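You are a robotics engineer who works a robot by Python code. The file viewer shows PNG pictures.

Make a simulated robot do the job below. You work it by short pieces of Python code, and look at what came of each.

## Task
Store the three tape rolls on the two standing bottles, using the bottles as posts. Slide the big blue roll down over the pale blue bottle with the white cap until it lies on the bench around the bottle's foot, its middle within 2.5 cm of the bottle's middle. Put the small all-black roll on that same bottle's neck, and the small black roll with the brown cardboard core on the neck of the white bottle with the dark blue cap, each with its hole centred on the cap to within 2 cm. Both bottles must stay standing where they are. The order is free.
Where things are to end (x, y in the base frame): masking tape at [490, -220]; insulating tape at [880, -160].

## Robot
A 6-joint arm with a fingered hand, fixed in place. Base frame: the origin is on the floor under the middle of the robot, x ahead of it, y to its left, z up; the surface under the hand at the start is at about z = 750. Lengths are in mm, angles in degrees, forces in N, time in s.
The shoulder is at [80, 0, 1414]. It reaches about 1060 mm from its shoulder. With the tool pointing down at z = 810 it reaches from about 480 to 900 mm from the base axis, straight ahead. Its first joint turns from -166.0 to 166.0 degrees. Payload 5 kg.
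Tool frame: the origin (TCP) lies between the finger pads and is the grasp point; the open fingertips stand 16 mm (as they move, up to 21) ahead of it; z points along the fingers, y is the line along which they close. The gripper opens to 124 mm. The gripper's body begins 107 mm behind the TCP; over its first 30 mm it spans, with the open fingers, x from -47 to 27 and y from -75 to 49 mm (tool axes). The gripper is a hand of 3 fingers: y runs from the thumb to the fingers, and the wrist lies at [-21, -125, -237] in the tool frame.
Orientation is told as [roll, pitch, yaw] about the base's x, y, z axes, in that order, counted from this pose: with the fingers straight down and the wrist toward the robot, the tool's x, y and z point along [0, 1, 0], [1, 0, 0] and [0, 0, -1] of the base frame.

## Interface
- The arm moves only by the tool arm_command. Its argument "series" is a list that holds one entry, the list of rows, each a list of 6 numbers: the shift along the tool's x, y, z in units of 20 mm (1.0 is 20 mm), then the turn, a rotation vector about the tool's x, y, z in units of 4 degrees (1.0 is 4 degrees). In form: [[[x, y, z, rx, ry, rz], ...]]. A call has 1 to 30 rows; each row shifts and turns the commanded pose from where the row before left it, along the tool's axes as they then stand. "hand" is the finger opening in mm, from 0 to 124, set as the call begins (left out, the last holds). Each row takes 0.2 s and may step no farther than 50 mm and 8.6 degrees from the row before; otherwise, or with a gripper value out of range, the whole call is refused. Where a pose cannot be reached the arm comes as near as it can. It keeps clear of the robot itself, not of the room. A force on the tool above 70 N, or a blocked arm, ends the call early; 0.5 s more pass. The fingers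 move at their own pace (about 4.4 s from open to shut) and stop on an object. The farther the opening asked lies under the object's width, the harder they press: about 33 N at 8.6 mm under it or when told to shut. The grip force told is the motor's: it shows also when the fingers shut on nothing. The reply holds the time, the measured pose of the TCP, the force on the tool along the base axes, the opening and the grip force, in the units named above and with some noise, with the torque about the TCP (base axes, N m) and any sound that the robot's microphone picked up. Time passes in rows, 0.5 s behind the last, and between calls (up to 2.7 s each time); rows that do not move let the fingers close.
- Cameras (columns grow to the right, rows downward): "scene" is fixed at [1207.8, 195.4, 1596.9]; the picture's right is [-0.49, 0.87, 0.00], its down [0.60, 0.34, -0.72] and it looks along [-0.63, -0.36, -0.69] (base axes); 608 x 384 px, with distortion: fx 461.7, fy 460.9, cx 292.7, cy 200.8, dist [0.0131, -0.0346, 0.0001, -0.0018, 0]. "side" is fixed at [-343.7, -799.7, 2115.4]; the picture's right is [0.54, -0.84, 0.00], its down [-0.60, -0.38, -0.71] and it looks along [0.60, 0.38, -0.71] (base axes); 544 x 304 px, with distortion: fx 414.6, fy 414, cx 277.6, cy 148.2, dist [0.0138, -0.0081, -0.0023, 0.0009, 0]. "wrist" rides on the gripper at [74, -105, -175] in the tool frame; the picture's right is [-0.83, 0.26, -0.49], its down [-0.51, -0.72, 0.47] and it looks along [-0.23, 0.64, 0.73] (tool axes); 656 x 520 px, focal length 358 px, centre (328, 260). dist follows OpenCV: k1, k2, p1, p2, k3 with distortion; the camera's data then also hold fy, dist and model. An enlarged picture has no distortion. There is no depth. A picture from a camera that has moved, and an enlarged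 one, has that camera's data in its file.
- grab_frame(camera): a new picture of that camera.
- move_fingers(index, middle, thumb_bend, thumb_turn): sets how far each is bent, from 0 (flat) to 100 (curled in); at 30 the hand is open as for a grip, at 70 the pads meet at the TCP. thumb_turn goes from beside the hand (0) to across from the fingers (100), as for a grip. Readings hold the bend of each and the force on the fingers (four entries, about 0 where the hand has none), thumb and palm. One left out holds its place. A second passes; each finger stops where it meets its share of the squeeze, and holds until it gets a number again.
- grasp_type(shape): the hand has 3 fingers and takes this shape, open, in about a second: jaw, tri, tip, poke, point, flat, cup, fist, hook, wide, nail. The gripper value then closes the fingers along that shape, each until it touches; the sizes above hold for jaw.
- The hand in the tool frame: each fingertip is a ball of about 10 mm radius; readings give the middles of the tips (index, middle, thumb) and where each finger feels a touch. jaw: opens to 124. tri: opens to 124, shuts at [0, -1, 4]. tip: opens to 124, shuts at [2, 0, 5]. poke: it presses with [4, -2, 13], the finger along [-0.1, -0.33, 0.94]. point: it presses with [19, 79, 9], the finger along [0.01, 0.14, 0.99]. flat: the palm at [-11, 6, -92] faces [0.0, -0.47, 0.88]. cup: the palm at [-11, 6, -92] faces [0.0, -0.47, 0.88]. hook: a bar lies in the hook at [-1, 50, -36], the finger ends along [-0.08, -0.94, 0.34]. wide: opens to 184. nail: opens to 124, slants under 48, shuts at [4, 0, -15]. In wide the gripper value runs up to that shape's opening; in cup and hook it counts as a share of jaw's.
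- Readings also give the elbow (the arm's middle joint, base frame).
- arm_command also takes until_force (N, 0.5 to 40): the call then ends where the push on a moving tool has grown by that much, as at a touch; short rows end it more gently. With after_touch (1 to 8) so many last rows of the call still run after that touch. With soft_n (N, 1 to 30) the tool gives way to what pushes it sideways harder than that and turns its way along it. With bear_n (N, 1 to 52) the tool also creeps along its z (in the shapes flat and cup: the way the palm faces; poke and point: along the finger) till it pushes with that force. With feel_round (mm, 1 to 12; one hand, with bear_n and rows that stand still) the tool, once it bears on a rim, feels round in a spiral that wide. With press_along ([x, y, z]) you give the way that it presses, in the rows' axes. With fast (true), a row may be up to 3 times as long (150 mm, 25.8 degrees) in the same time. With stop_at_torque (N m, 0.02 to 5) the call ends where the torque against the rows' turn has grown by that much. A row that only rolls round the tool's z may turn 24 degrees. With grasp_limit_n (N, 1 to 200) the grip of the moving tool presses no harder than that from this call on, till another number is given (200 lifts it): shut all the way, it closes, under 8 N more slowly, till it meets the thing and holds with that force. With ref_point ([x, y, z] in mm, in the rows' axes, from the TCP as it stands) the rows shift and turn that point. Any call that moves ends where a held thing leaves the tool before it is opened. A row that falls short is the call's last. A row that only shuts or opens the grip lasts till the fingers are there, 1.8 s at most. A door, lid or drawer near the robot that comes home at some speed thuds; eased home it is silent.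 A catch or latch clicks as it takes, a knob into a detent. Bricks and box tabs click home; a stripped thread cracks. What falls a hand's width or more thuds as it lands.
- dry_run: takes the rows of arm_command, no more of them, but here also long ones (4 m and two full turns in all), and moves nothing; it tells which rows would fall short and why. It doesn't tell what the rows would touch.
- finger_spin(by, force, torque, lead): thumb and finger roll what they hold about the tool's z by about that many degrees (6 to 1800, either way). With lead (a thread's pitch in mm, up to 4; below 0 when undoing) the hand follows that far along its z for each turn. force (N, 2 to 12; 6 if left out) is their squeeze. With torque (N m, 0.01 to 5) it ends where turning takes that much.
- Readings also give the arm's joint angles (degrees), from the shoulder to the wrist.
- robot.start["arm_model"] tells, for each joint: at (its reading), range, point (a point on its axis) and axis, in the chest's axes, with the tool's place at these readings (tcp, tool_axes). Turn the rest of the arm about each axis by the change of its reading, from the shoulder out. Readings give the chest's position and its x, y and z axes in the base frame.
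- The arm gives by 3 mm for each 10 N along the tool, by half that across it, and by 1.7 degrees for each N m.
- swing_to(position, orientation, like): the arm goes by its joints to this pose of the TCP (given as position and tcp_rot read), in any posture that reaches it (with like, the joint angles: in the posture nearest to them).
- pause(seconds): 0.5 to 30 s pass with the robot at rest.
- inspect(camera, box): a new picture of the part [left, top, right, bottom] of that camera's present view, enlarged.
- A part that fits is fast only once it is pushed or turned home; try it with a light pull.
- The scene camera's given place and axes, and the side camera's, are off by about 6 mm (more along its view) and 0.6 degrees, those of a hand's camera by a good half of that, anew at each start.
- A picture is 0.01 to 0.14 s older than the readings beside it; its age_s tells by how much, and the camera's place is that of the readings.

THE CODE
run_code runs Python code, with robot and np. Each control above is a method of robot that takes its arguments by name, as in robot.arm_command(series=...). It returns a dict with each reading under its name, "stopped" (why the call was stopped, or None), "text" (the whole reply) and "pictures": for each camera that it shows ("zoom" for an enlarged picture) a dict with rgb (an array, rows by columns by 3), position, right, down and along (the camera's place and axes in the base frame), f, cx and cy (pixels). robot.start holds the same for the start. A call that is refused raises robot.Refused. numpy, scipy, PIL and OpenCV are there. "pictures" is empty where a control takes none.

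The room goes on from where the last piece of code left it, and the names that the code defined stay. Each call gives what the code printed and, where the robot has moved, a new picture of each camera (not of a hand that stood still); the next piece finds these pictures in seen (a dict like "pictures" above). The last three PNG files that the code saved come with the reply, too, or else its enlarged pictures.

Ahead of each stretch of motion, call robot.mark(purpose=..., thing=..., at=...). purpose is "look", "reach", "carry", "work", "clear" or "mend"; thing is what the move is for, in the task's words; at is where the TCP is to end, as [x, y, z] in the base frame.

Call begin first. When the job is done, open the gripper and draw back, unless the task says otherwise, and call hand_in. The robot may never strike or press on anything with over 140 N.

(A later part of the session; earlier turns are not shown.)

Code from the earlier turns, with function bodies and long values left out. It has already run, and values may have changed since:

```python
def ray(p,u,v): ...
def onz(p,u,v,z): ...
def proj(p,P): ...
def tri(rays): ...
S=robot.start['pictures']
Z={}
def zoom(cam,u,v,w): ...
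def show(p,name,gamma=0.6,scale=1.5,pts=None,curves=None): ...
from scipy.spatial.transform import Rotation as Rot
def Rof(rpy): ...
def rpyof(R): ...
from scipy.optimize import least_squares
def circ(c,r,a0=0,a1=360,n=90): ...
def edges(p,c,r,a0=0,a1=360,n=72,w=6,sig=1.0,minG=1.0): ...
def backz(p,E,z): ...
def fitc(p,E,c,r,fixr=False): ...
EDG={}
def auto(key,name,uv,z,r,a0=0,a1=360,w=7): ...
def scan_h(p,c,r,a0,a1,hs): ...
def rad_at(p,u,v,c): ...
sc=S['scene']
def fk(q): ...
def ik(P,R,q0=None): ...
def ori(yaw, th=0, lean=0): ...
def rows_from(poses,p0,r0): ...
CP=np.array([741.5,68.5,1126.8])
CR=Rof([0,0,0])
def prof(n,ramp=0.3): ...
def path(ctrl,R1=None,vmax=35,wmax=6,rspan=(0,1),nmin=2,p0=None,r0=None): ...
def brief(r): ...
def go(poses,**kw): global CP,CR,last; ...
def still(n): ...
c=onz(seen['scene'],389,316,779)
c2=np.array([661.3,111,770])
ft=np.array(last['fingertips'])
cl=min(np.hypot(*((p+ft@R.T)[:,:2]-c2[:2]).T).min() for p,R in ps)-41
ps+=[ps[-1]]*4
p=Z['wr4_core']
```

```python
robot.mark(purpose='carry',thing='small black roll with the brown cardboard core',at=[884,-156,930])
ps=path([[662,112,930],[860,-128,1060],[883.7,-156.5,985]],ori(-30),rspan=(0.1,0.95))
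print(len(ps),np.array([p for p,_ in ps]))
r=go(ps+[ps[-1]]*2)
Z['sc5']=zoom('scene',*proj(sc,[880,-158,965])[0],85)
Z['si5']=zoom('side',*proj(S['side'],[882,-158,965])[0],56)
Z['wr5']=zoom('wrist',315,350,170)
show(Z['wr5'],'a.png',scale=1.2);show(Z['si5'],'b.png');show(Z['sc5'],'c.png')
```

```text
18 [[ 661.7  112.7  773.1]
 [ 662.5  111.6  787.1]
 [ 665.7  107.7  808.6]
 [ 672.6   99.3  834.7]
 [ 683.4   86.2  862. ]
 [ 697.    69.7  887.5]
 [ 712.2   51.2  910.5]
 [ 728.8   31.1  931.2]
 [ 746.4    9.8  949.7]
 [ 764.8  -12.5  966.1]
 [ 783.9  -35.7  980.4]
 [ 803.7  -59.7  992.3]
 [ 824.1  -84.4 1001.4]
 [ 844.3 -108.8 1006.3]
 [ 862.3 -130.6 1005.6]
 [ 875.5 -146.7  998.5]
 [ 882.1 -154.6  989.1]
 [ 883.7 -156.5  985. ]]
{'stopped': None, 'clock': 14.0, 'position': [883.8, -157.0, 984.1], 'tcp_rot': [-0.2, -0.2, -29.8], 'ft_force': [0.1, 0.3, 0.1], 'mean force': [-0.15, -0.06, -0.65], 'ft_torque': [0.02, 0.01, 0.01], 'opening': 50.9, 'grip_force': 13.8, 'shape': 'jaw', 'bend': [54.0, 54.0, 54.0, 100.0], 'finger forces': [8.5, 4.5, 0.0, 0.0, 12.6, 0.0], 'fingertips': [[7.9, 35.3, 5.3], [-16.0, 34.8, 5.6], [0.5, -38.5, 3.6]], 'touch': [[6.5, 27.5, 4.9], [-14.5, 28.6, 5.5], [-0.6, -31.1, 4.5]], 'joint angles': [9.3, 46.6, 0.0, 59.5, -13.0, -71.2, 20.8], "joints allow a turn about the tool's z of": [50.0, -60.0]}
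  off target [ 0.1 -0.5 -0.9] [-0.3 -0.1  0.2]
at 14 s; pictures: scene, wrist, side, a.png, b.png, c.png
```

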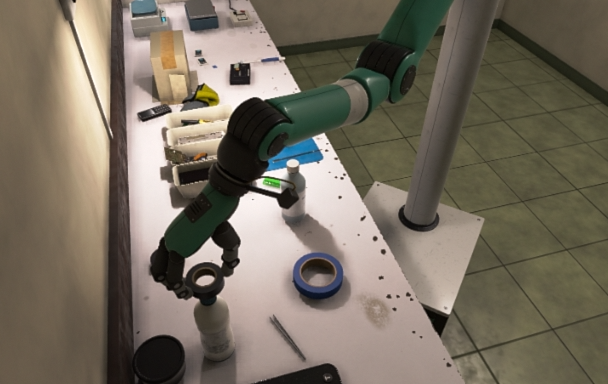

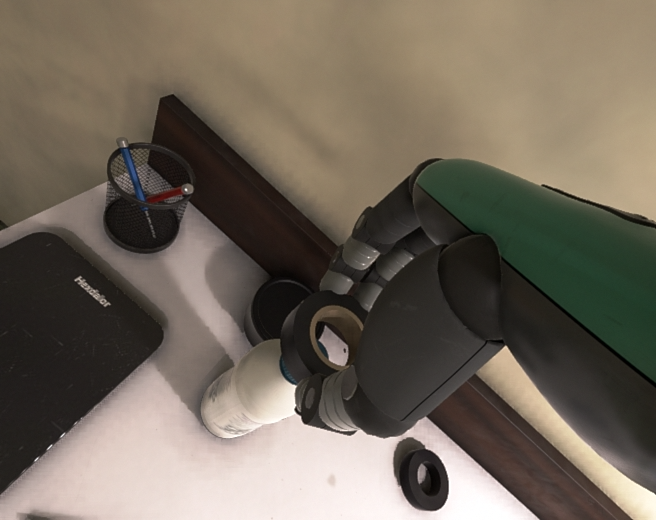

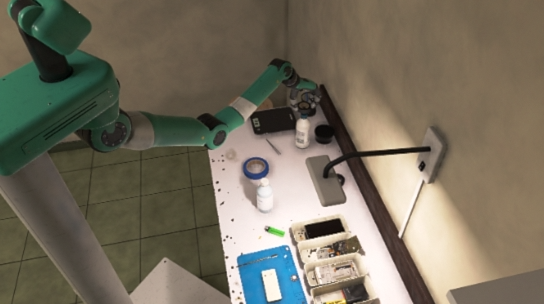

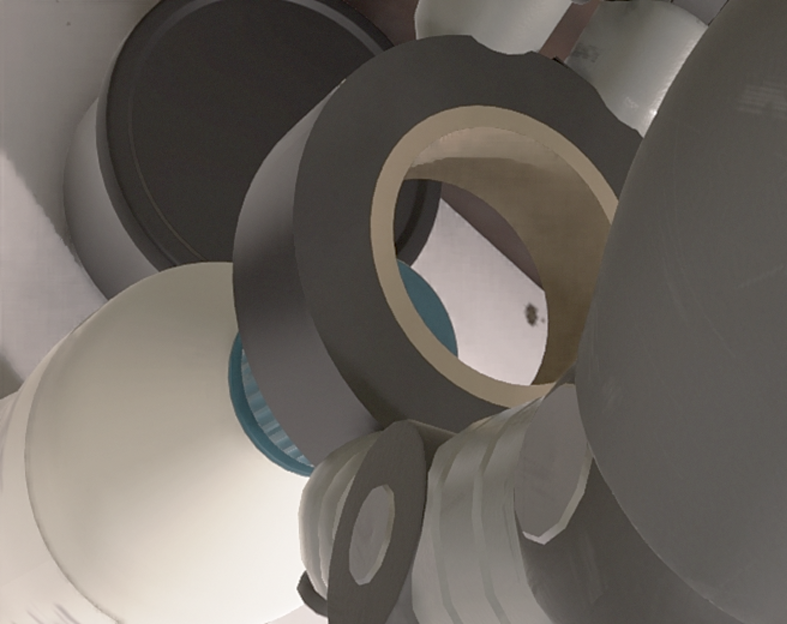

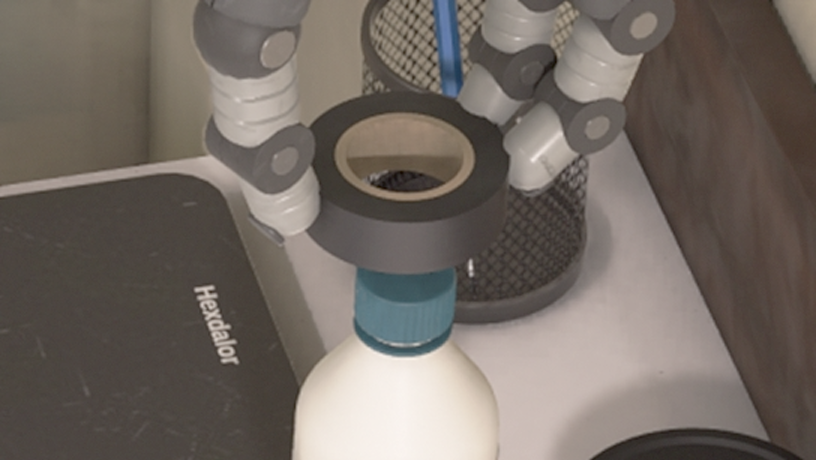

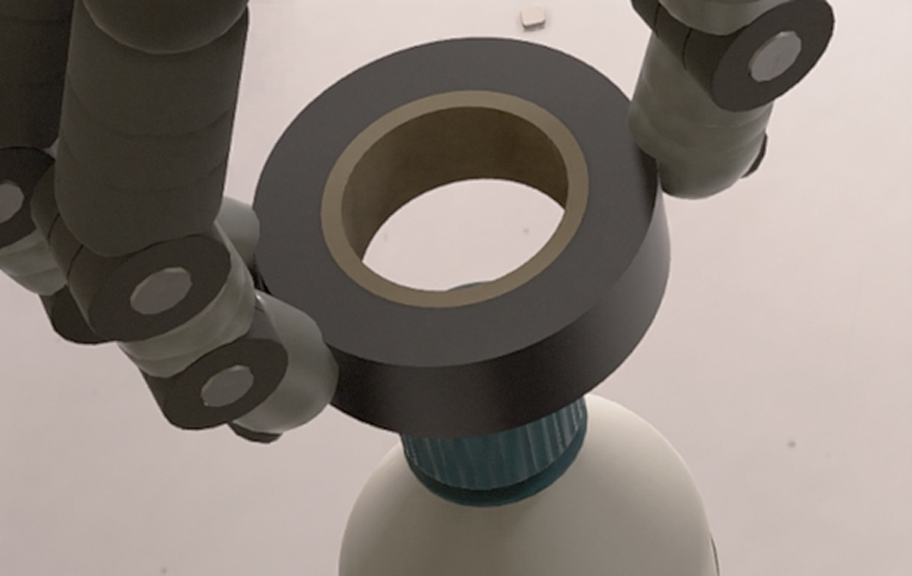

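```python
Z['wr5_black']=zoom('wrist',424,478,100)
c_sc,_=auto('sc5','held5_m',(455/1.5,198/1.5),994,20.2,w=8)
c_si,_=auto('si5','held5_m',(404/1.5,156/1.5),994,20.4,w=3)
def rayto(p,c): o=np.array(p['position'],float);d=c-o;return o,d/np.linalg.norm(d)
H=tri([rayto(Z['sc5'],c_sc),rayto(Z['si5'],c_si)])
w1=fitc(Z['sc_whitecap'],EDG[('sc_whitecap','wcap')],[880,-157,948],14)[0];w2=fitc(Z['si_whitecap'],EDG[('si_whitecap','wcap')],[880,-157,948],14)[0]
Wc=tri([rayto(Z['sc5'],w1),rayto(Z['si5'],w2)]);print(H,Wc,H[0]-Wc[0])
auto('wr5','held5_m',(505/1.2,256/1.2),986,20.15,a0=-60,a1=160,w=8)
auto('wr3_core','core2_m',(415/1.2,326/1.2),770,20.15,a0=-40,a1=180,w=8)
p=Z['wr5_black'];c=onz(seen['wrist'],428,480,768)
auto('wr5_black','black_o',proj(p,c)[0],768,32.6,w=10);auto('wr5_black','black_i',proj(p,c)[0],768,18.7,w=10)
p=Z['wr3_blue'];auto('wr3_blue','blue_m',proj(p,[634,-68,775])[0],775,40.8,a0=20,a1=200,w=6)
show(Z['wr5_black'],'a.png',scale=1.2,curves=[e for (kk,_),e in EDG.items() if kk=='wr5_black'])
show(Z['wr3_blue'],'b.png',scale=1.2,curves=[e for (kk,_),e in EDG.items() if kk=='wr3_blue'])
show(Z['si5'],'c.png',curves=[e for (kk,_),e in EDG.items() if kk=='si5']+[proj(Z['si5'],circ(w2,14.3))])
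```

```text
sc5 held5_m [ 881.6 -152.3  994. ] D=40.2 72 rms 0.09
si5 held5_m [ 880.  -156.1  994. ] D=40.4 72 rms 0.09
(array([ 881.2, -154.3,  992.2]), [1.0756642603354387, 1.0756642603356594]) (array([ 880.8, -157.1,  949.4]), [1.1383624491677165, 1.138362449167595]) [ 0.4  2.7 42.8]
wr5 held5_m [ 880.7 -160.7  986. ] D=39.6 72 rms 0.06
wr3_core core2_m [661.  108.7 770. ] D=39.8 72 rms 0.02
wr5_black black_o [ 763.3 -401.1  768. ] D=65.3 72 rms 0.17
wr5_black black_i [ 763.4 -401.2  768. ] D=37.5 72 rms 0.09
wr3_blue blue_m [635.7 -68.7 775. ] D=81.0 72 rms 0.08
at 14 s; pictures: a.png, b.png, c.png
```

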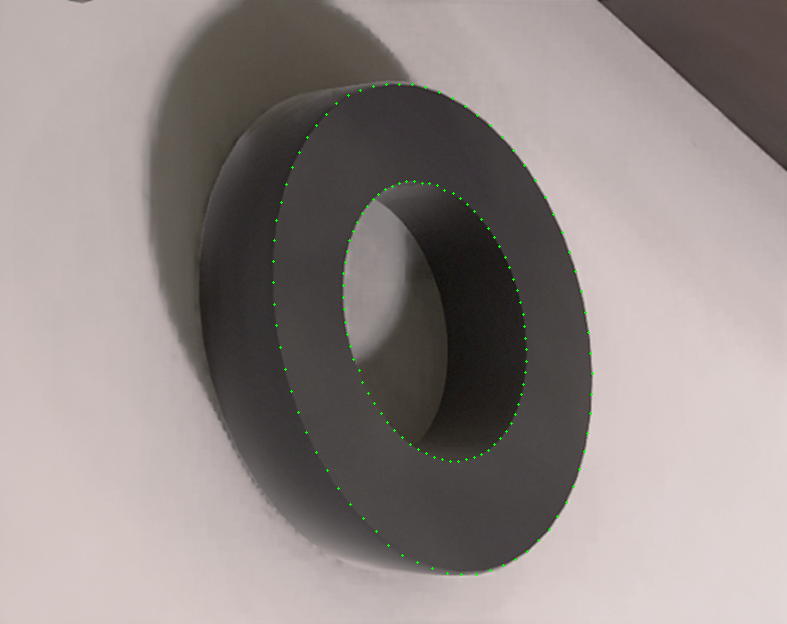

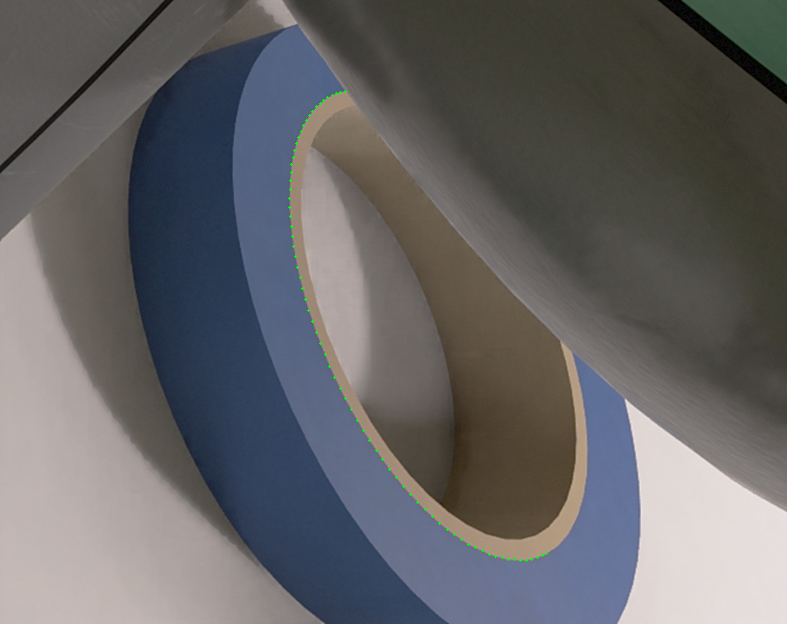

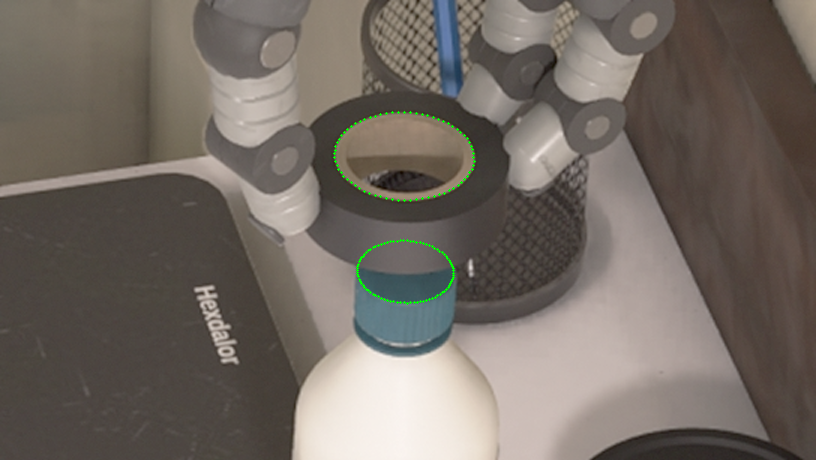

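```python
# tool pose of each wrist picture (mean of commanded and read), and a joint fit of cameras and circles
WP={'wr':(np.array([741.6,68.3,1126.4]),Rof([0.03,0,0])),'wr1':(np.array([678.6,192,828.6]),Rof([0.03,0.03,0])),'wr3':(np.array([661.8,113.6,768]),Rof([0.05,-0.05,-12])),'wr5':(np.array([883.7,-156.7,984.6]),Rof([-0.05,-0.05,-29.95]))}
p=S['wrist'];MT=np.array([74,-105,-175.]);MR=np.mean([WP[k][1].T@np.c_[Z[n]['right'],Z[n]['down'],Z[n]['along']] for k,n in(('wr','wr_core'),('wr1','wr1_core'),('wr3','wr3_core'),('wr5','wr5'))],0);MR=Rot.from_matrix(MR).as_matrix()
OBJ={'core':[680,189,770],'core2':[661,110,770],'held5':[880,-160,986],'blue':[635,-68,775],'black':[763,-398,768],'pcap':[487,-217,920],'wcap':[880,-162,941]}
RADOF={'core2':'core','held5':'core'};TILT={'held5'}
BENCH={'core':19,'core2':19,'blue':25,'black':18}
def BA(verbose=True):
    global CAMS,FIT,RAD,NRM
    keys=[k for k in EDG if k[1].split('_')[0] in OBJ and (Z[k[0]]['cam']!='wrist' or k[0].split('_')[0] in WP)]
    rn=lambda n:'_'.join([RADOF.get(n.split('_')[0],n.split('_')[0])]+n.split('_')[1:])
    ix={};x0=[]
    def add(n,v): ix[n]=slice(len(x0),len(x0)+len(v));x0.extend(v)
    for c in('scene','side','wrist'): add(c,[0]*6)
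    for k in WP: add(k,[0]*6)
    for o in OBJ: add('o'+o,list(OBJ[o]))
    for o in TILT: add('t'+o,[0,0])
    for k in keys:
        if 'r'+rn(k[1]) not in ix: add('r'+rn(k[1]),[fitc(Z[k[0]],EDG[k],OBJ[k[1].split('_')[0]],20)[1]])
    add('bench',[750])
    def camof(x,key):
        p=Z[key];c=p['cam'];d=x[ix[c]];dR=Rot.from_rotvec(np.radians(d[3:])).as_matrix()
        if c!='wrist': return np.array(p['position'])+d[:3],dR@np.c_[p['right'],p['down'],p['along']]
        k=key.split('_')[0];e=x[ix[k]];P,R=WP[k];R=Rot.from_rotvec(np.radians(e[3:])).as_matrix()@R
        return P+e[:3]+R@(MT+d[:3]),R@dR@MR
    def nrm(x,o):
        n=np.r_[x[ix['t'+o]],1] if o in TILT else np.array([0,0,1.]);return n/np.linalg.norm(n)
    def f(x):
        out=[x[ix['scene']]/([5]*3+[.4]*3),x[ix['side']]/([5]*3+[.4]*3),x[ix['wrist']]/([1.2]*3+[.25]*3)]+[x[ix[k]]/([.5]*3+[.1]*3) for k in WP]
        out.append(np.array([(x[ix['o'+o]][2]-h-x[ix['bench']][0])/.3 for o,h in BENCH.items()]))
        for k in keys:
            p=Z[k[0]];o=k[1].split('_')[0];E=EDG[k];O,R=camof(x,k[0]);c=x[ix['o'+o]];n=nrm(x,o)
            D=np.c_[(E[:,0]-p['cx'])/p['f'],(E[:,1]-p['cy'])/p['f'],np.ones(len(E))]@R.T
            B=O+D*(((c-O)@n)/(D@n))[:,None]
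            out.append((np.linalg.norm(B-c,axis=1)-x[ix['r'+rn(k[1])]])/{'scene':.6,'side':1.2,'wrist':.5}[p['cam']]/(2 if 'cap' in o else 1))
        return np.concatenate(out)
    x=least_squares(f,np.array(x0,float)).x
    FIT={o:x[ix['o'+o]] for o in OBJ};NRM={o:nrm(x,o) for o in OBJ};RAD={k[1:]:x[s][0] for k,s in ix.items() if k[0]=='r'}
    def cams(key):
        O,R=camof(x,key);q=dict(Z[key]);q.update(position=O,right=R[:,0],down=R[:,1],along=R[:,2]);return q
    CAMS=cams
    if verbose:
        for k,s in ix.items(): print(k,np.round(np.degrees(x[s]) if k[0]=='t' else x[s],2).tolist())
BA()
p=CAMS('wr5');w=FIT['wcap']
show(p,'a.png',scale=1.2,curves=[proj(p,circ(w,14.2)),proj(p,circ(w-[0,0,21],14.7))])
```

```text
scene [5.97, -1.62, 1.33, -0.25, -0.22, -0.18]
side [-0.6, 1.27, 0.56, -0.14, 0.24, -0.32]
wrist [0.65, -1.28, 0.11, -0.33, -0.08, 0.18]
wr [-0.15, -0.17, 0.02, -0.04, 0.04, 0.02]
wr1 [-0.14, -0.17, -0.2, -0.0, 0.01, -0.0]
wr3 [-0.07, 0.15, 0.5, -0.01, -0.04, -0.14]
wr5 [0.31, 0.2, -0.35, -0.04, -0.09, 0.09]
ocore [681.9, 188.01, 768.29]
ocore2 [662.34, 108.14, 768.3]
oheld5 [882.51, -162.24, 983.96]
oblue [635.37, -71.27, 774.51]
oblack [763.78, -403.27, 767.3]
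opcap [485.82, -218.96, 920.56]
owcap [882.35, -164.98, 940.75]
theld5 [0.5, 0.56]
rblue_o [55.95]
rblue_m [41.05]
rblue_i [37.97]
rcore_o [30.98]
rcore_m [20.4]
rcore_i [17.28]
rblack_o [32.98]
rblack_i [18.91]
rpcap [14.47]
rwcap [14.3]
bench [749.35]
at 14 s; pictures: a.png
```

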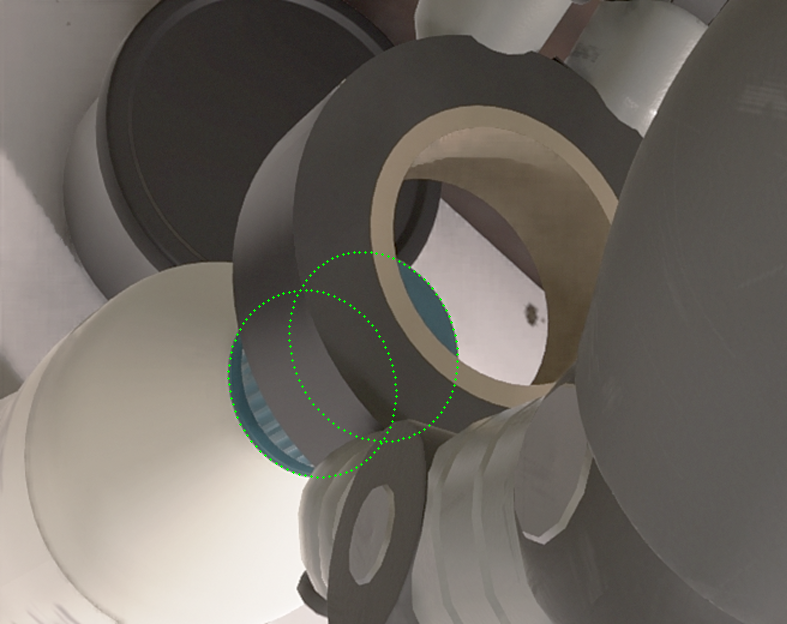

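```python
d=FIT['wcap']-FIT['held5'];xy=CP[:2]+d[:2]+[0.1,0.1]
robot.mark(purpose='carry',thing='small black roll with the brown cardboard core',at=[float(xy[0]),float(xy[1]),929])
ps=path([[*xy,980],[*xy,975],[*xy,970],[*xy,926]],vmax=5);print(len(ps))
r=go(ps,until_force=2)
Z['sc6']=zoom('scene',*proj(sc,[880,-158,940])[0],85)
Z['si6']=zoom('side',*proj(S['side'],[882,-158,940])[0],56)
Z['wr6']=zoom('wrist',315,350,170)
show(Z['wr6'],'a.png',scale=1.2);p=CAMS('si6');show(p,'b.png',curves=[proj(p,circ(w,14.3))]);p=CAMS('sc6');show(p,'c.png',curves=[proj(p,circ(w,14.3))])
```

```text
16
{'stopped': None, 'clock': 17.5, 'position': [883.7, -160.7, 926.6], 'tcp_rot': [-0.1, -0.2, -29.8], 'ft_force': [0.0, 0.0, 0.5], 'ft_torque': [0.01, 0.0, 0.03], 'opening': 50.8, 'grip_force': 14.2, 'shape': 'jaw', 'bend': [54.0, 54.0, 53.0, 100.0], 'finger forces': [9.0, 4.8, 0.0, 0.0, 12.9, 0.1], 'fingertips': [[8.1, 33.4, 4.6], [-15.0, 34.7, 5.7], [-0.4, -38.9, 4.5]], 'touch': [[6.4, 28.4, 5.4], [-14.0, 28.2, 5.1], [-1.5, -31.5, 4.8]], 'joint angles': [9.6, 45.6, 0.0, 52.3, -13.6, -63.1, 22.6], "joints allow a turn about the tool's z of": [40.0, -60.0]}
  off target [ 0.1 -1.6  0.6] [-0.2 -0.1  0.2]
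at 18 s; pictures: scene, wrist, side, a.png, b.png, c.png
```

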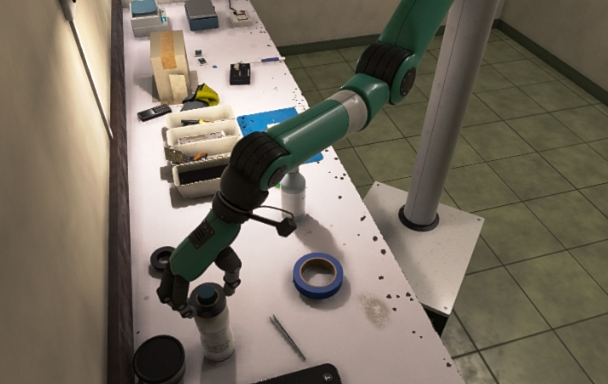

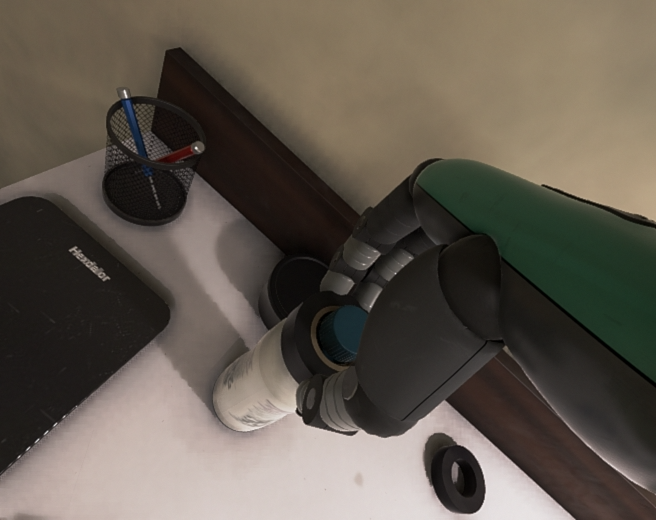

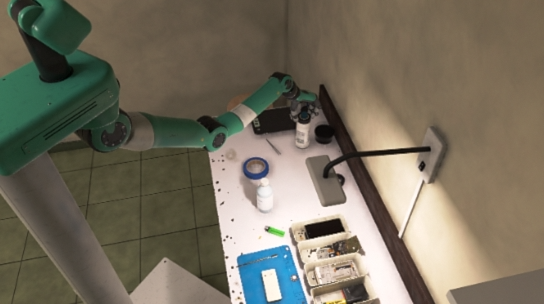

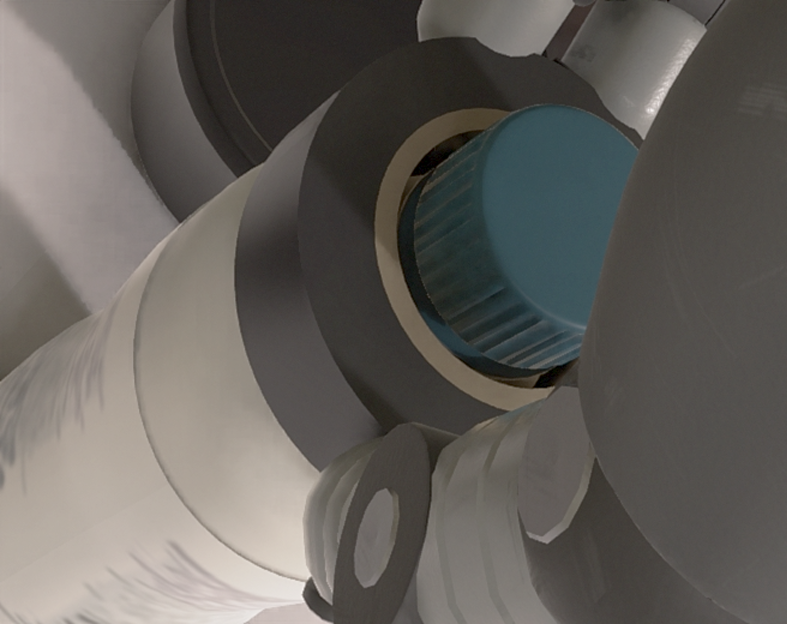

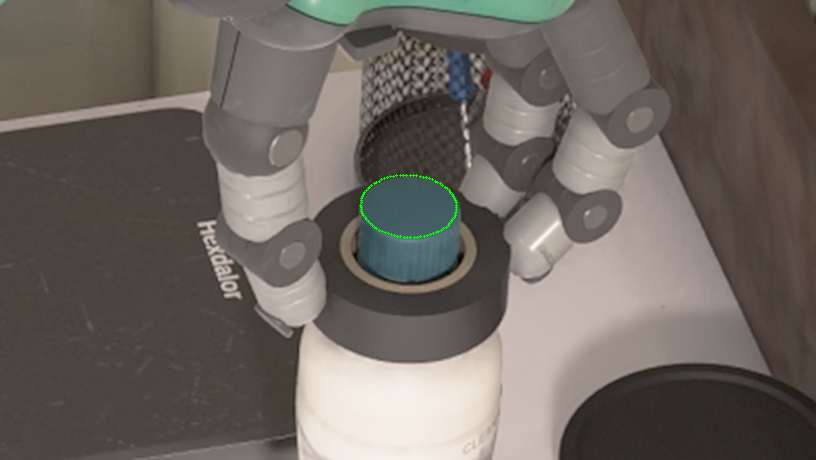

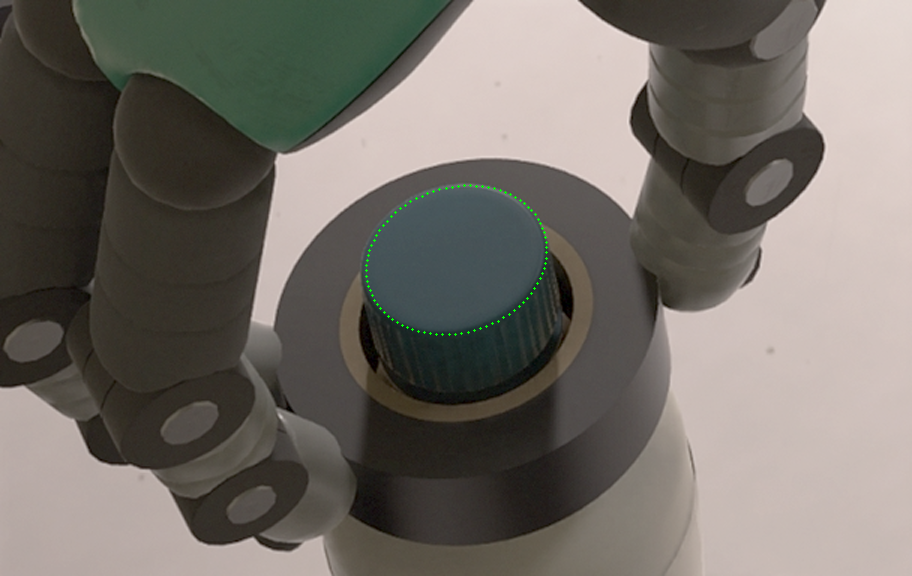

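```python
Z['sc6h']=zoom('scene',*proj(sc,[880,-158,985])[0],190)
Z['si6h']=zoom('side',*proj(S['side'],[865,-150,995])[0],95)
P6,R6=CP.copy(),CR.copy()
for k in('sc6h','si6h'):
    p=CAMS(k);v=R6.T@(p['position']-P6);print(k,np.round(v/np.linalg.norm(v),3).tolist())
def grid(x): return [P6+R6@np.array([x,y,z]) for y in range(-60,61,20) for z in range(-140,-39,20)]
p=CAMS('sc6h');show(p,'a.png',0.5,scale=2,pts=proj(p,np.array(grid(25))))
p=CAMS('si6h');show(p,'b.png',0.5,scale=2)
Z['wr6h']=zoom('wrist',440,260,300);show(Z['wr6h'],'c.png',0.5,scale=1.3)
```

```text
sc6h [0.569, 0.132, -0.812]
si6h [-0.64, -0.407, -0.652]
at 18 s; pictures: a.png, b.png, c.png
```

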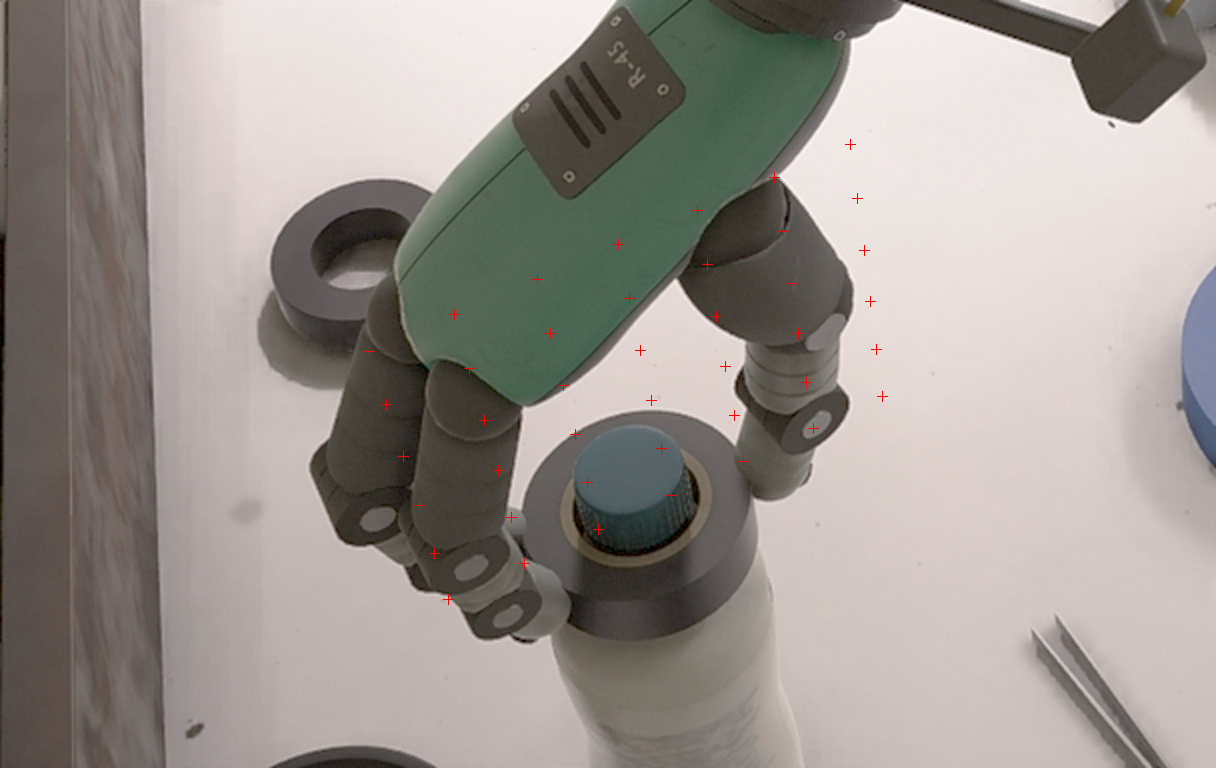

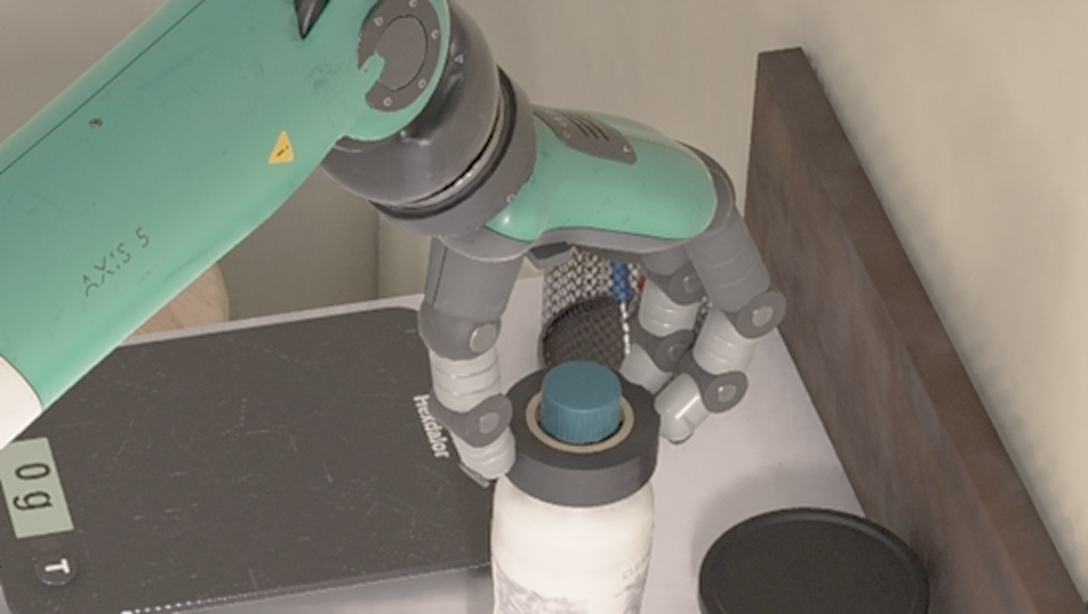

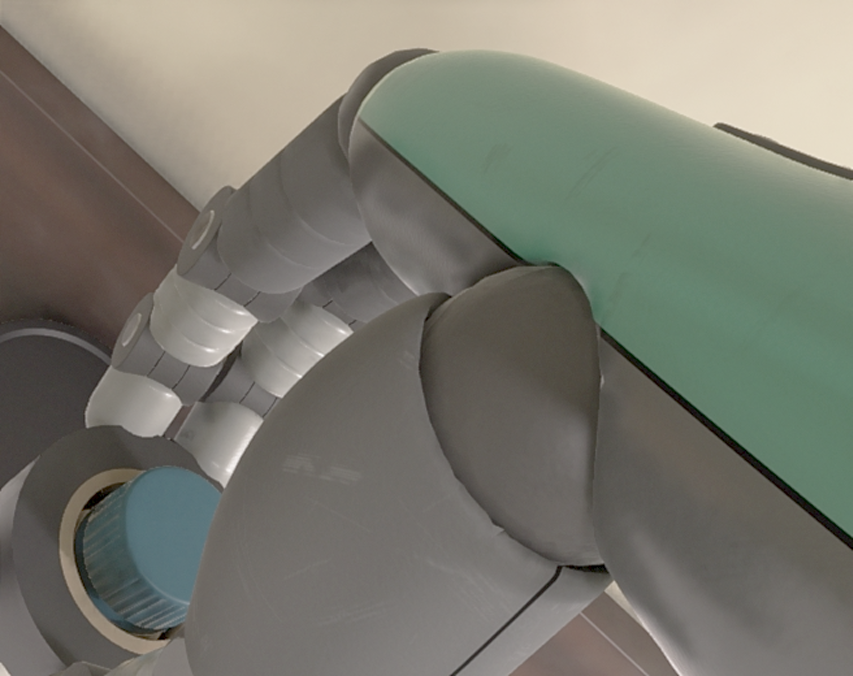

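```python
import inspect as _i
TOUCH={'held5':('wr5',[-4.7,-0.8])}
def BA(verbose=True):
    global CAMS,FIT,RAD,NRM,POSE
    keys=[k for k in EDG if k[1].split('_')[0] in OBJ and (Z[k[0]]['cam']!='wrist' or k[0].split('_')[0] in WP)]
    rn=lambda n:'_'.join([RADOF.get(n.split('_')[0],n.split('_')[0])]+n.split('_')[1:])
    ix={};x0=[]
    def add(n,v): ix[n]=slice(len(x0),len(x0)+len(v));x0.extend(v)
    for c in('scene','side','wrist'): add(c,[0]*6)
    for k in WP: add(k,[0]*6)
    for o in OBJ: add('o'+o,list(OBJ[o]))
    for o in TILT: add('t'+o,[0,0])
    for k in keys:
        if 'r'+rn(k[1]) not in ix: add('r'+rn(k[1]),[fitc(Z[k[0]],EDG[k],OBJ[k[1].split('_')[0]],20)[1]])
    add('bench',[750])
    def pose(x,k):
        e=x[ix[k]];P,R=WP[k];return P+e[:3],Rot.from_rotvec(np.radians(e[3:])).as_matrix()@R
    def camof(x,key,PR=None):
        p=Z[key];c=p['cam'];d=x[ix[c]];dR=Rot.from_rotvec(np.radians(d[3:])).as_matrix()
        if c!='wrist': return np.array(p['position'])+d[:3],dR@np.c_[p['right'],p['down'],p['along']]
        P,R=PR if PR is not None else pose(x,key.split('_')[0])
        return P+R@(MT+d[:3]),R@dR@MR
    def nrm(x,o):
        n=np.r_[x[ix['t'+o]],1] if o in TILT else np.array([0,0,1.]);return n/np.linalg.norm(n)
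    def f(x):
        out=[x[ix['scene']]/([5]*3+[.4]*3),x[ix['side']]/([5]*3+[.4]*3),x[ix['wrist']]/([2]*3+[.3]*3)]+[x[ix[k]]/([.5]*3+[.1]*3) for k in WP]
        out.append(np.array([(x[ix['o'+o]][2]-h-x[ix['bench']][0])/.3 for o,h in BENCH.items()]))
        for o,(k,t) in TOUCH.items():
            P,R=pose(x,k);out.append(((R.T@(x[ix['o'+o]]-6*nrm(x,o)-P))[:2]-t)/[.8,.4])
        for k in keys:
            p=Z[k[0]];o=k[1].split('_')[0];E=EDG[k];O,R=camof(x,k[0]);c=x[ix['o'+o]];n=nrm(x,o)
            D=np.c_[(E[:,0]-p['cx'])/p['f'],(E[:,1]-p['cy'])/p['f'],np.ones(len(E))]@R.T
            B=O+D*(((c-O)@n)/(D@n))[:,None]
            out.append((np.linalg.norm(B-c,axis=1)-x[ix['r'+rn(k[1])]])/{'scene':.6,'side':1.2,'wrist':.5}[p['cam']]/(2 if 'cap' in o else 1))
        return np.concatenate(out)
    s_=least_squares(f,np.array(x0,float));x=s_.x
    FIT={o:x[ix['o'+o]] for o in OBJ};NRM={o:nrm(x,o) for o in OBJ};RAD={k[1:]:x[s][0] for k,s in ix.items() if k[0]=='r'};POSE={k:pose(x,k) for k in WP}
    def cams(key,PR=None):
        O,R=camof(x,key,PR);q=dict(Z[key]);q.update(position=O,right=R[:,0],down=R[:,1],along=R[:,2]);return q
    CAMS=cams
    if verbose:
        print('cost',s_.cost)
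        for k,s in ix.items():
            if k[0]!='r': print(k,np.round(np.degrees(x[s]) if k[0]=='t' else x[s],2).tolist())
BA()
def spheres(op):
    t=op/2+10;S_=[]
    def seg(a,b,ra,rb,n=5):
        for s in np.linspace(0,1,n): S_.append(np.r_[np.array(a)*(1-s)+np.array(b)*s,ra*(1-s)+rb*s])
    dip=t+np.interp(op,[50,124],[15,6]);pip=np.interp(op,[50,124],[60,76])
    for xt,xb in((8.5,17),(-16,-18)):
        seg([xt,t,5],[xt,dip,-14],10.5,13);seg([xt,dip,-14],[(xt+xb)/2,pip,-43],13,15);seg([(xt+xb)/2,pip,-43],[xb,40,-90],15,15)
    seg([0,-t,3],[2,-t-np.interp(op,[50,124],[10,0]),-24],11,13);seg([2,-t-np.interp(op,[50,124],[10,0]),-24],[8,-np.interp(op,[50,124],[42,58]),-65],13,16);seg([8,-np.interp(op,[50,124],[42,58]),-65],[10,-28,-105],16,18)
    for x in(-23,-3,17): seg([x,30,-97],[x*0.9-8,-50,-142],15,20,7)
    seg([-21,-70,-165],[-21,-125,-237],48,58,4);seg([20,-80,-180],[74,-105,-175],12,24,4)
    return np.array(S_)
def clear(ps,op,skip=()):
    Sp=spheres(op);out={}
    obst={'white':[(FIT['wcap'][:2],32,927),(FIT['wcap'][:2],15,942)],'pale':[(FIT['pcap'][:2],31.3,868),(FIT['pcap'][:2],27,882),(FIT['pcap'][:2],21,893),(FIT['pcap'][:2],15,921)],'blue':[(FIT['blue'][:2],56,775)],'black':[(FIT['black'][:2],33,768)],'jar':[(np.array([972,-228]),48,808)]}
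    for p,R in ps:
        W=p+Sp[:,:3]@R.T
        for n,cs in obst.items():
            for c,r_,top in cs:
                a=np.hypot(*(W[:,:2]-c).T)-r_;b=W[:,2]-top
                d=np.where((a>0)&(b>0),np.hypot(a,b),np.maximum(a,b))-Sp[:,3];out[n]=min(out.get(n,1e9),d.min())
        out['bench']=min(out.get('bench',1e9),(W[:,2]-Sp[:,3]-750).min())
        a=(1270-(W[:,0]-W[:,1]))/2**.5;b=W[:,2]-862
        out['board']=min(out.get('board',1e9),(np.where((a>0)&(b>0),np.hypot(a,b),np.maximum(a,b))-Sp[:,3]).min());out['wall']=min(out.get('wall',1e9),(a+20-Sp[:,3]).min())
    return {k:round(float(v),1) for k,v in out.items() if k not in skip}
p=CAMS('sc_wall')
for u,v in((410,100),(417,400),(423,560)):
    q_=onz(p,u/1.5,v/1.5,750);print('board foot',q_,q_[0]-q_[1])
for z in(850,860,870):
    q_=onz(p,367/1.5,400/1.5,z);q2=onz(p,326/1.5,400/1.5,z);print('board top',q_,q_[0]-q_[1],q2[0]-q2[1])
YB=-45;RB=ori(YB,35,3);fwd=np.array([-np.sin(np.radians(YB)),np.cos(np.radians(YB)),0])
GB=np.r_[FIT['blue'][:2],772.3]-2.5*fwd;PB=GB+[0,0,55]-15*fwd
psB=path([CP+[0,0,110],[760,-125,1040],PB+[0,0,130]-10*fwd,PB],RB,rspan=(0.15,0.9));print(len(psB),clear(psB,124),clear(psB[:5],75))
print('slide',clear([(np.r_[FIT['pcap'][:2],z]-2.5*fwd,RB) for z in range(772,960,10)],106))
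robot.mark(purpose='clear',thing='small black roll with the brown cardboard core',at=[float(CP[0]),float(CP[1]),980])
r=go(still(1),hand=76)
Z['sc7']=zoom('scene',*proj(sc,[880,-158,940])[0],85);p=CAMS('sc7');show(p,'c.png',curves=[proj(p,circ(FIT['wcap'],14.3))])
```

```text
cost 22.968214945081915
scene [3.89, 0.32, 0.71, -0.23, -0.19, -0.09]
side [-0.76, 1.64, 0.48, -0.15, 0.24, -0.23]
wrist [1.49, -3.63, 0.2, -0.35, -0.07, 0.12]
wr [-0.15, -0.07, -0.0, -0.01, 0.04, 0.02]
wr1 [-0.05, 0.02, -0.19, 0.0, 0.01, -0.0]
wr3 [-0.05, -0.03, 0.56, -0.02, -0.03, -0.11]
wr5 [0.22, 0.05, -0.38, -0.04, -0.07, 0.09]
ocore [679.77, 189.3, 768.4]
ocore2 [660.37, 109.46, 768.42]
oheld5 [881.01, -160.37, 983.95]
oblue [633.71, -69.9, 774.61]
oblack [762.65, -401.36, 767.42]
opcap [484.53, -217.77, 920.58]
owcap [880.83, -163.12, 940.75]
theld5 [0.48, 0.55]
bench [749.46]
board foot [ 602.7 -671.   750. ] 1273.6623866823359
board foot [ 793.1 -483.4  750. ] 1276.4343507559595
board foot [ 872.9 -403.1  750. ] 1275.9689361698647
board top [ 854.7 -425.3  850. ] 1280.0315928938026 1308.188198661467
board top [ 859.5 -417.   860. ] 1276.4995304083836 1304.2795169949225
board top [ 864.3 -408.7  870. ] 1272.9674679229645 1300.370835328378
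16 {'white': 28.9, 'pale': 50.8, 'blue': 37.5, 'black': 231.9, 'jar': 107.9, 'bench': 57.3, 'board': 97.8, 'wall': 88.0} {'white': 4.5, 'pale': 299.6, 'blue': 212.7, 'black': 263.2, 'jar': 109.0, 'bench': 165.9, 'board': 116.5, 'wall': 98.2}
slide {'white': 316.7, 'pale': 4.1, 'blue': 145.5, 'black': 221.0, 'jar': 380.3, 'bench': 1.5, 'board': 315.7, 'wall': 335.7}
{'stopped': None, 'clock': 18.9, 'position': [883.6, -160.8, 926.4], 'tcp_rot': [-0.2, -0.2, -29.8], 'ft_force': [-1.5, 0.2, 0.6], 'mean force': [0.06, 0.43, 0.22], 'ft_torque': [0.0, 0.02, 0.01], 'opening': 76.8, 'grip_force': 0.1, 'shape': 'jaw', 'bend': [46.0, 46.0, 45.0, 100.0], 'finger forces': [0.0, 0.0, 0.0, 0.1, 0.1, 0.0], 'fingertips': [[8.4, 47.0, 5.0], [-16.2, 47.3, 5.5], [-0.8, -49.3, 3.9]], 'joint angles': [9.6, 45.5, 0.0, 52.3, -13.6, -63.1, 22.6], "joints allow a turn about the tool's z of": [40.0, -60.0]}
  off target [-0.  -1.7  0.4] [-0.3 -0.1  0.2]
at 19 s; pictures: scene, wrist, side, c.png
```

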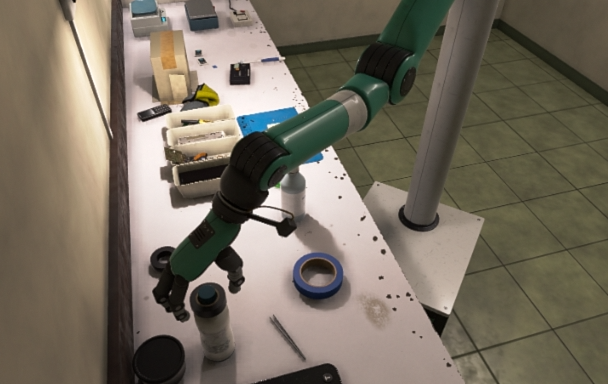

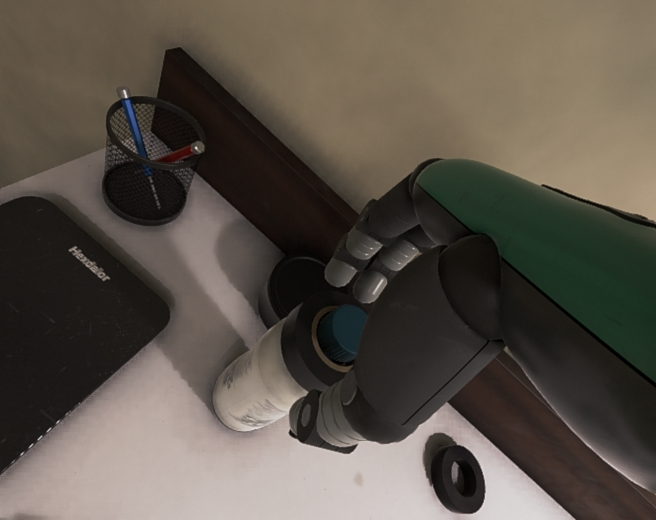

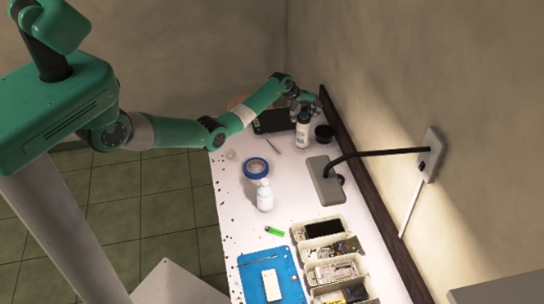

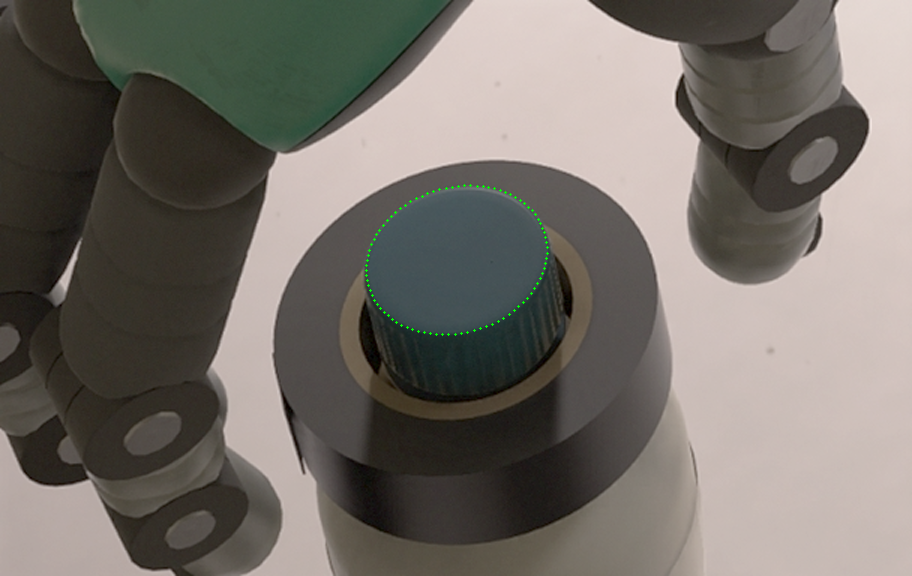

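```python
for th,le in((35,3),(37,2.5),(38,2),(40,2)):
    R_=ori(YB,th,le);print(th,le,clear([(np.r_[FIT['pcap'][:2],z]-3*fwd,R_) for z in range(772,960,10)],106)['pale'],(np.array([[8.5,62,4.3],[-16,62,4.8],[0,-63,2.5]])@R_.T)[:,2])
RB=ori(YB,37,2.5)
GB=np.r_[FIT['blue'][:2],773]-3*fwd;PB=GB+[0,0,45]-10*fwd
psB=path([CP+[0,0,110],[760,-125,1040],PB+[0,0,130]-10*fwd,PB],RB,rspan=(0.15,0.9));print(len(psB),clear(psB,124),clear(psB[2:7],85))
robot.mark(purpose='reach',thing='big blue roll',at=[float(v) for v in GB])
r=go(psB,hand=124)
Z['wr8']=zoom('wrist',310,350,230);WP['wr8']=((CP+np.array(r['position']))/2,CR)
Z['sc8']=zoom('scene',318,262,150);Z['si8']=zoom('side',255,163,90)
for k,n in zip(('wr8','sc8','si8'),'abc'):
    p=CAMS(k,WP['wr8']);show(p,n+'.png',scale=1.3,curves=[proj(p,circ(FIT['blue'],41.05))],pts=proj(p,CP+np.array(r['fingertips'])@CR.T))
```

```text
35 3 4.5 [ 4.6 -9.8 -5.3]
37 2.5 7.9 [  4.4 -10.7  -4.7]
38 2 9.7 [  4.  -11.5  -4.2]
40 2 12.6 [  4.3 -11.8  -4.1]
16 {'white': 28.9, 'pale': 47.7, 'blue': 27.7, 'black': 230.6, 'jar': 108.0, 'bench': 47.0, 'board': 97.9, 'wall': 88.0} {'white': 26.6, 'pale': 246.8, 'blue': 208.1, 'black': 284.8, 'jar': 148.0, 'bench': 204.6, 'board': 143.9, 'wall': 105.2}
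{'stopped': None, 'clock': 22.4, 'position': [624.9, -79.0, 817.9], 'tcp_rot': [36.8, -2.6, -44.8], 'ft_force': [0.2, -0.8, -0.4], 'ft_torque': [-0.03, 0.03, 0.02], 'opening': 122.8, 'grip_force': 0.1, 'shape': 'jaw', 'bend': [32.0, 30.0, 30.0, 97.0], 'finger forces': [0.0, 0.1, 0.1, 0.0, 0.0, 0.1], 'fingertips': [[7.1, 66.2, 4.8], [-16.3, 70.6, 4.5], [0.0, -72.3, 2.3]], 'joint angles': [16.2, -7.8, 0.0, 102.7, 10.0, -43.4, 36.6], "joints allow a turn about the tool's z of": [140.0, -190.0]}
  off target [ 0.4  0.1 -0.1] [-0.2  0.1  0.2]
at 22 s; pictures: scene, wrist, side, a.png, b.png, c.png
```

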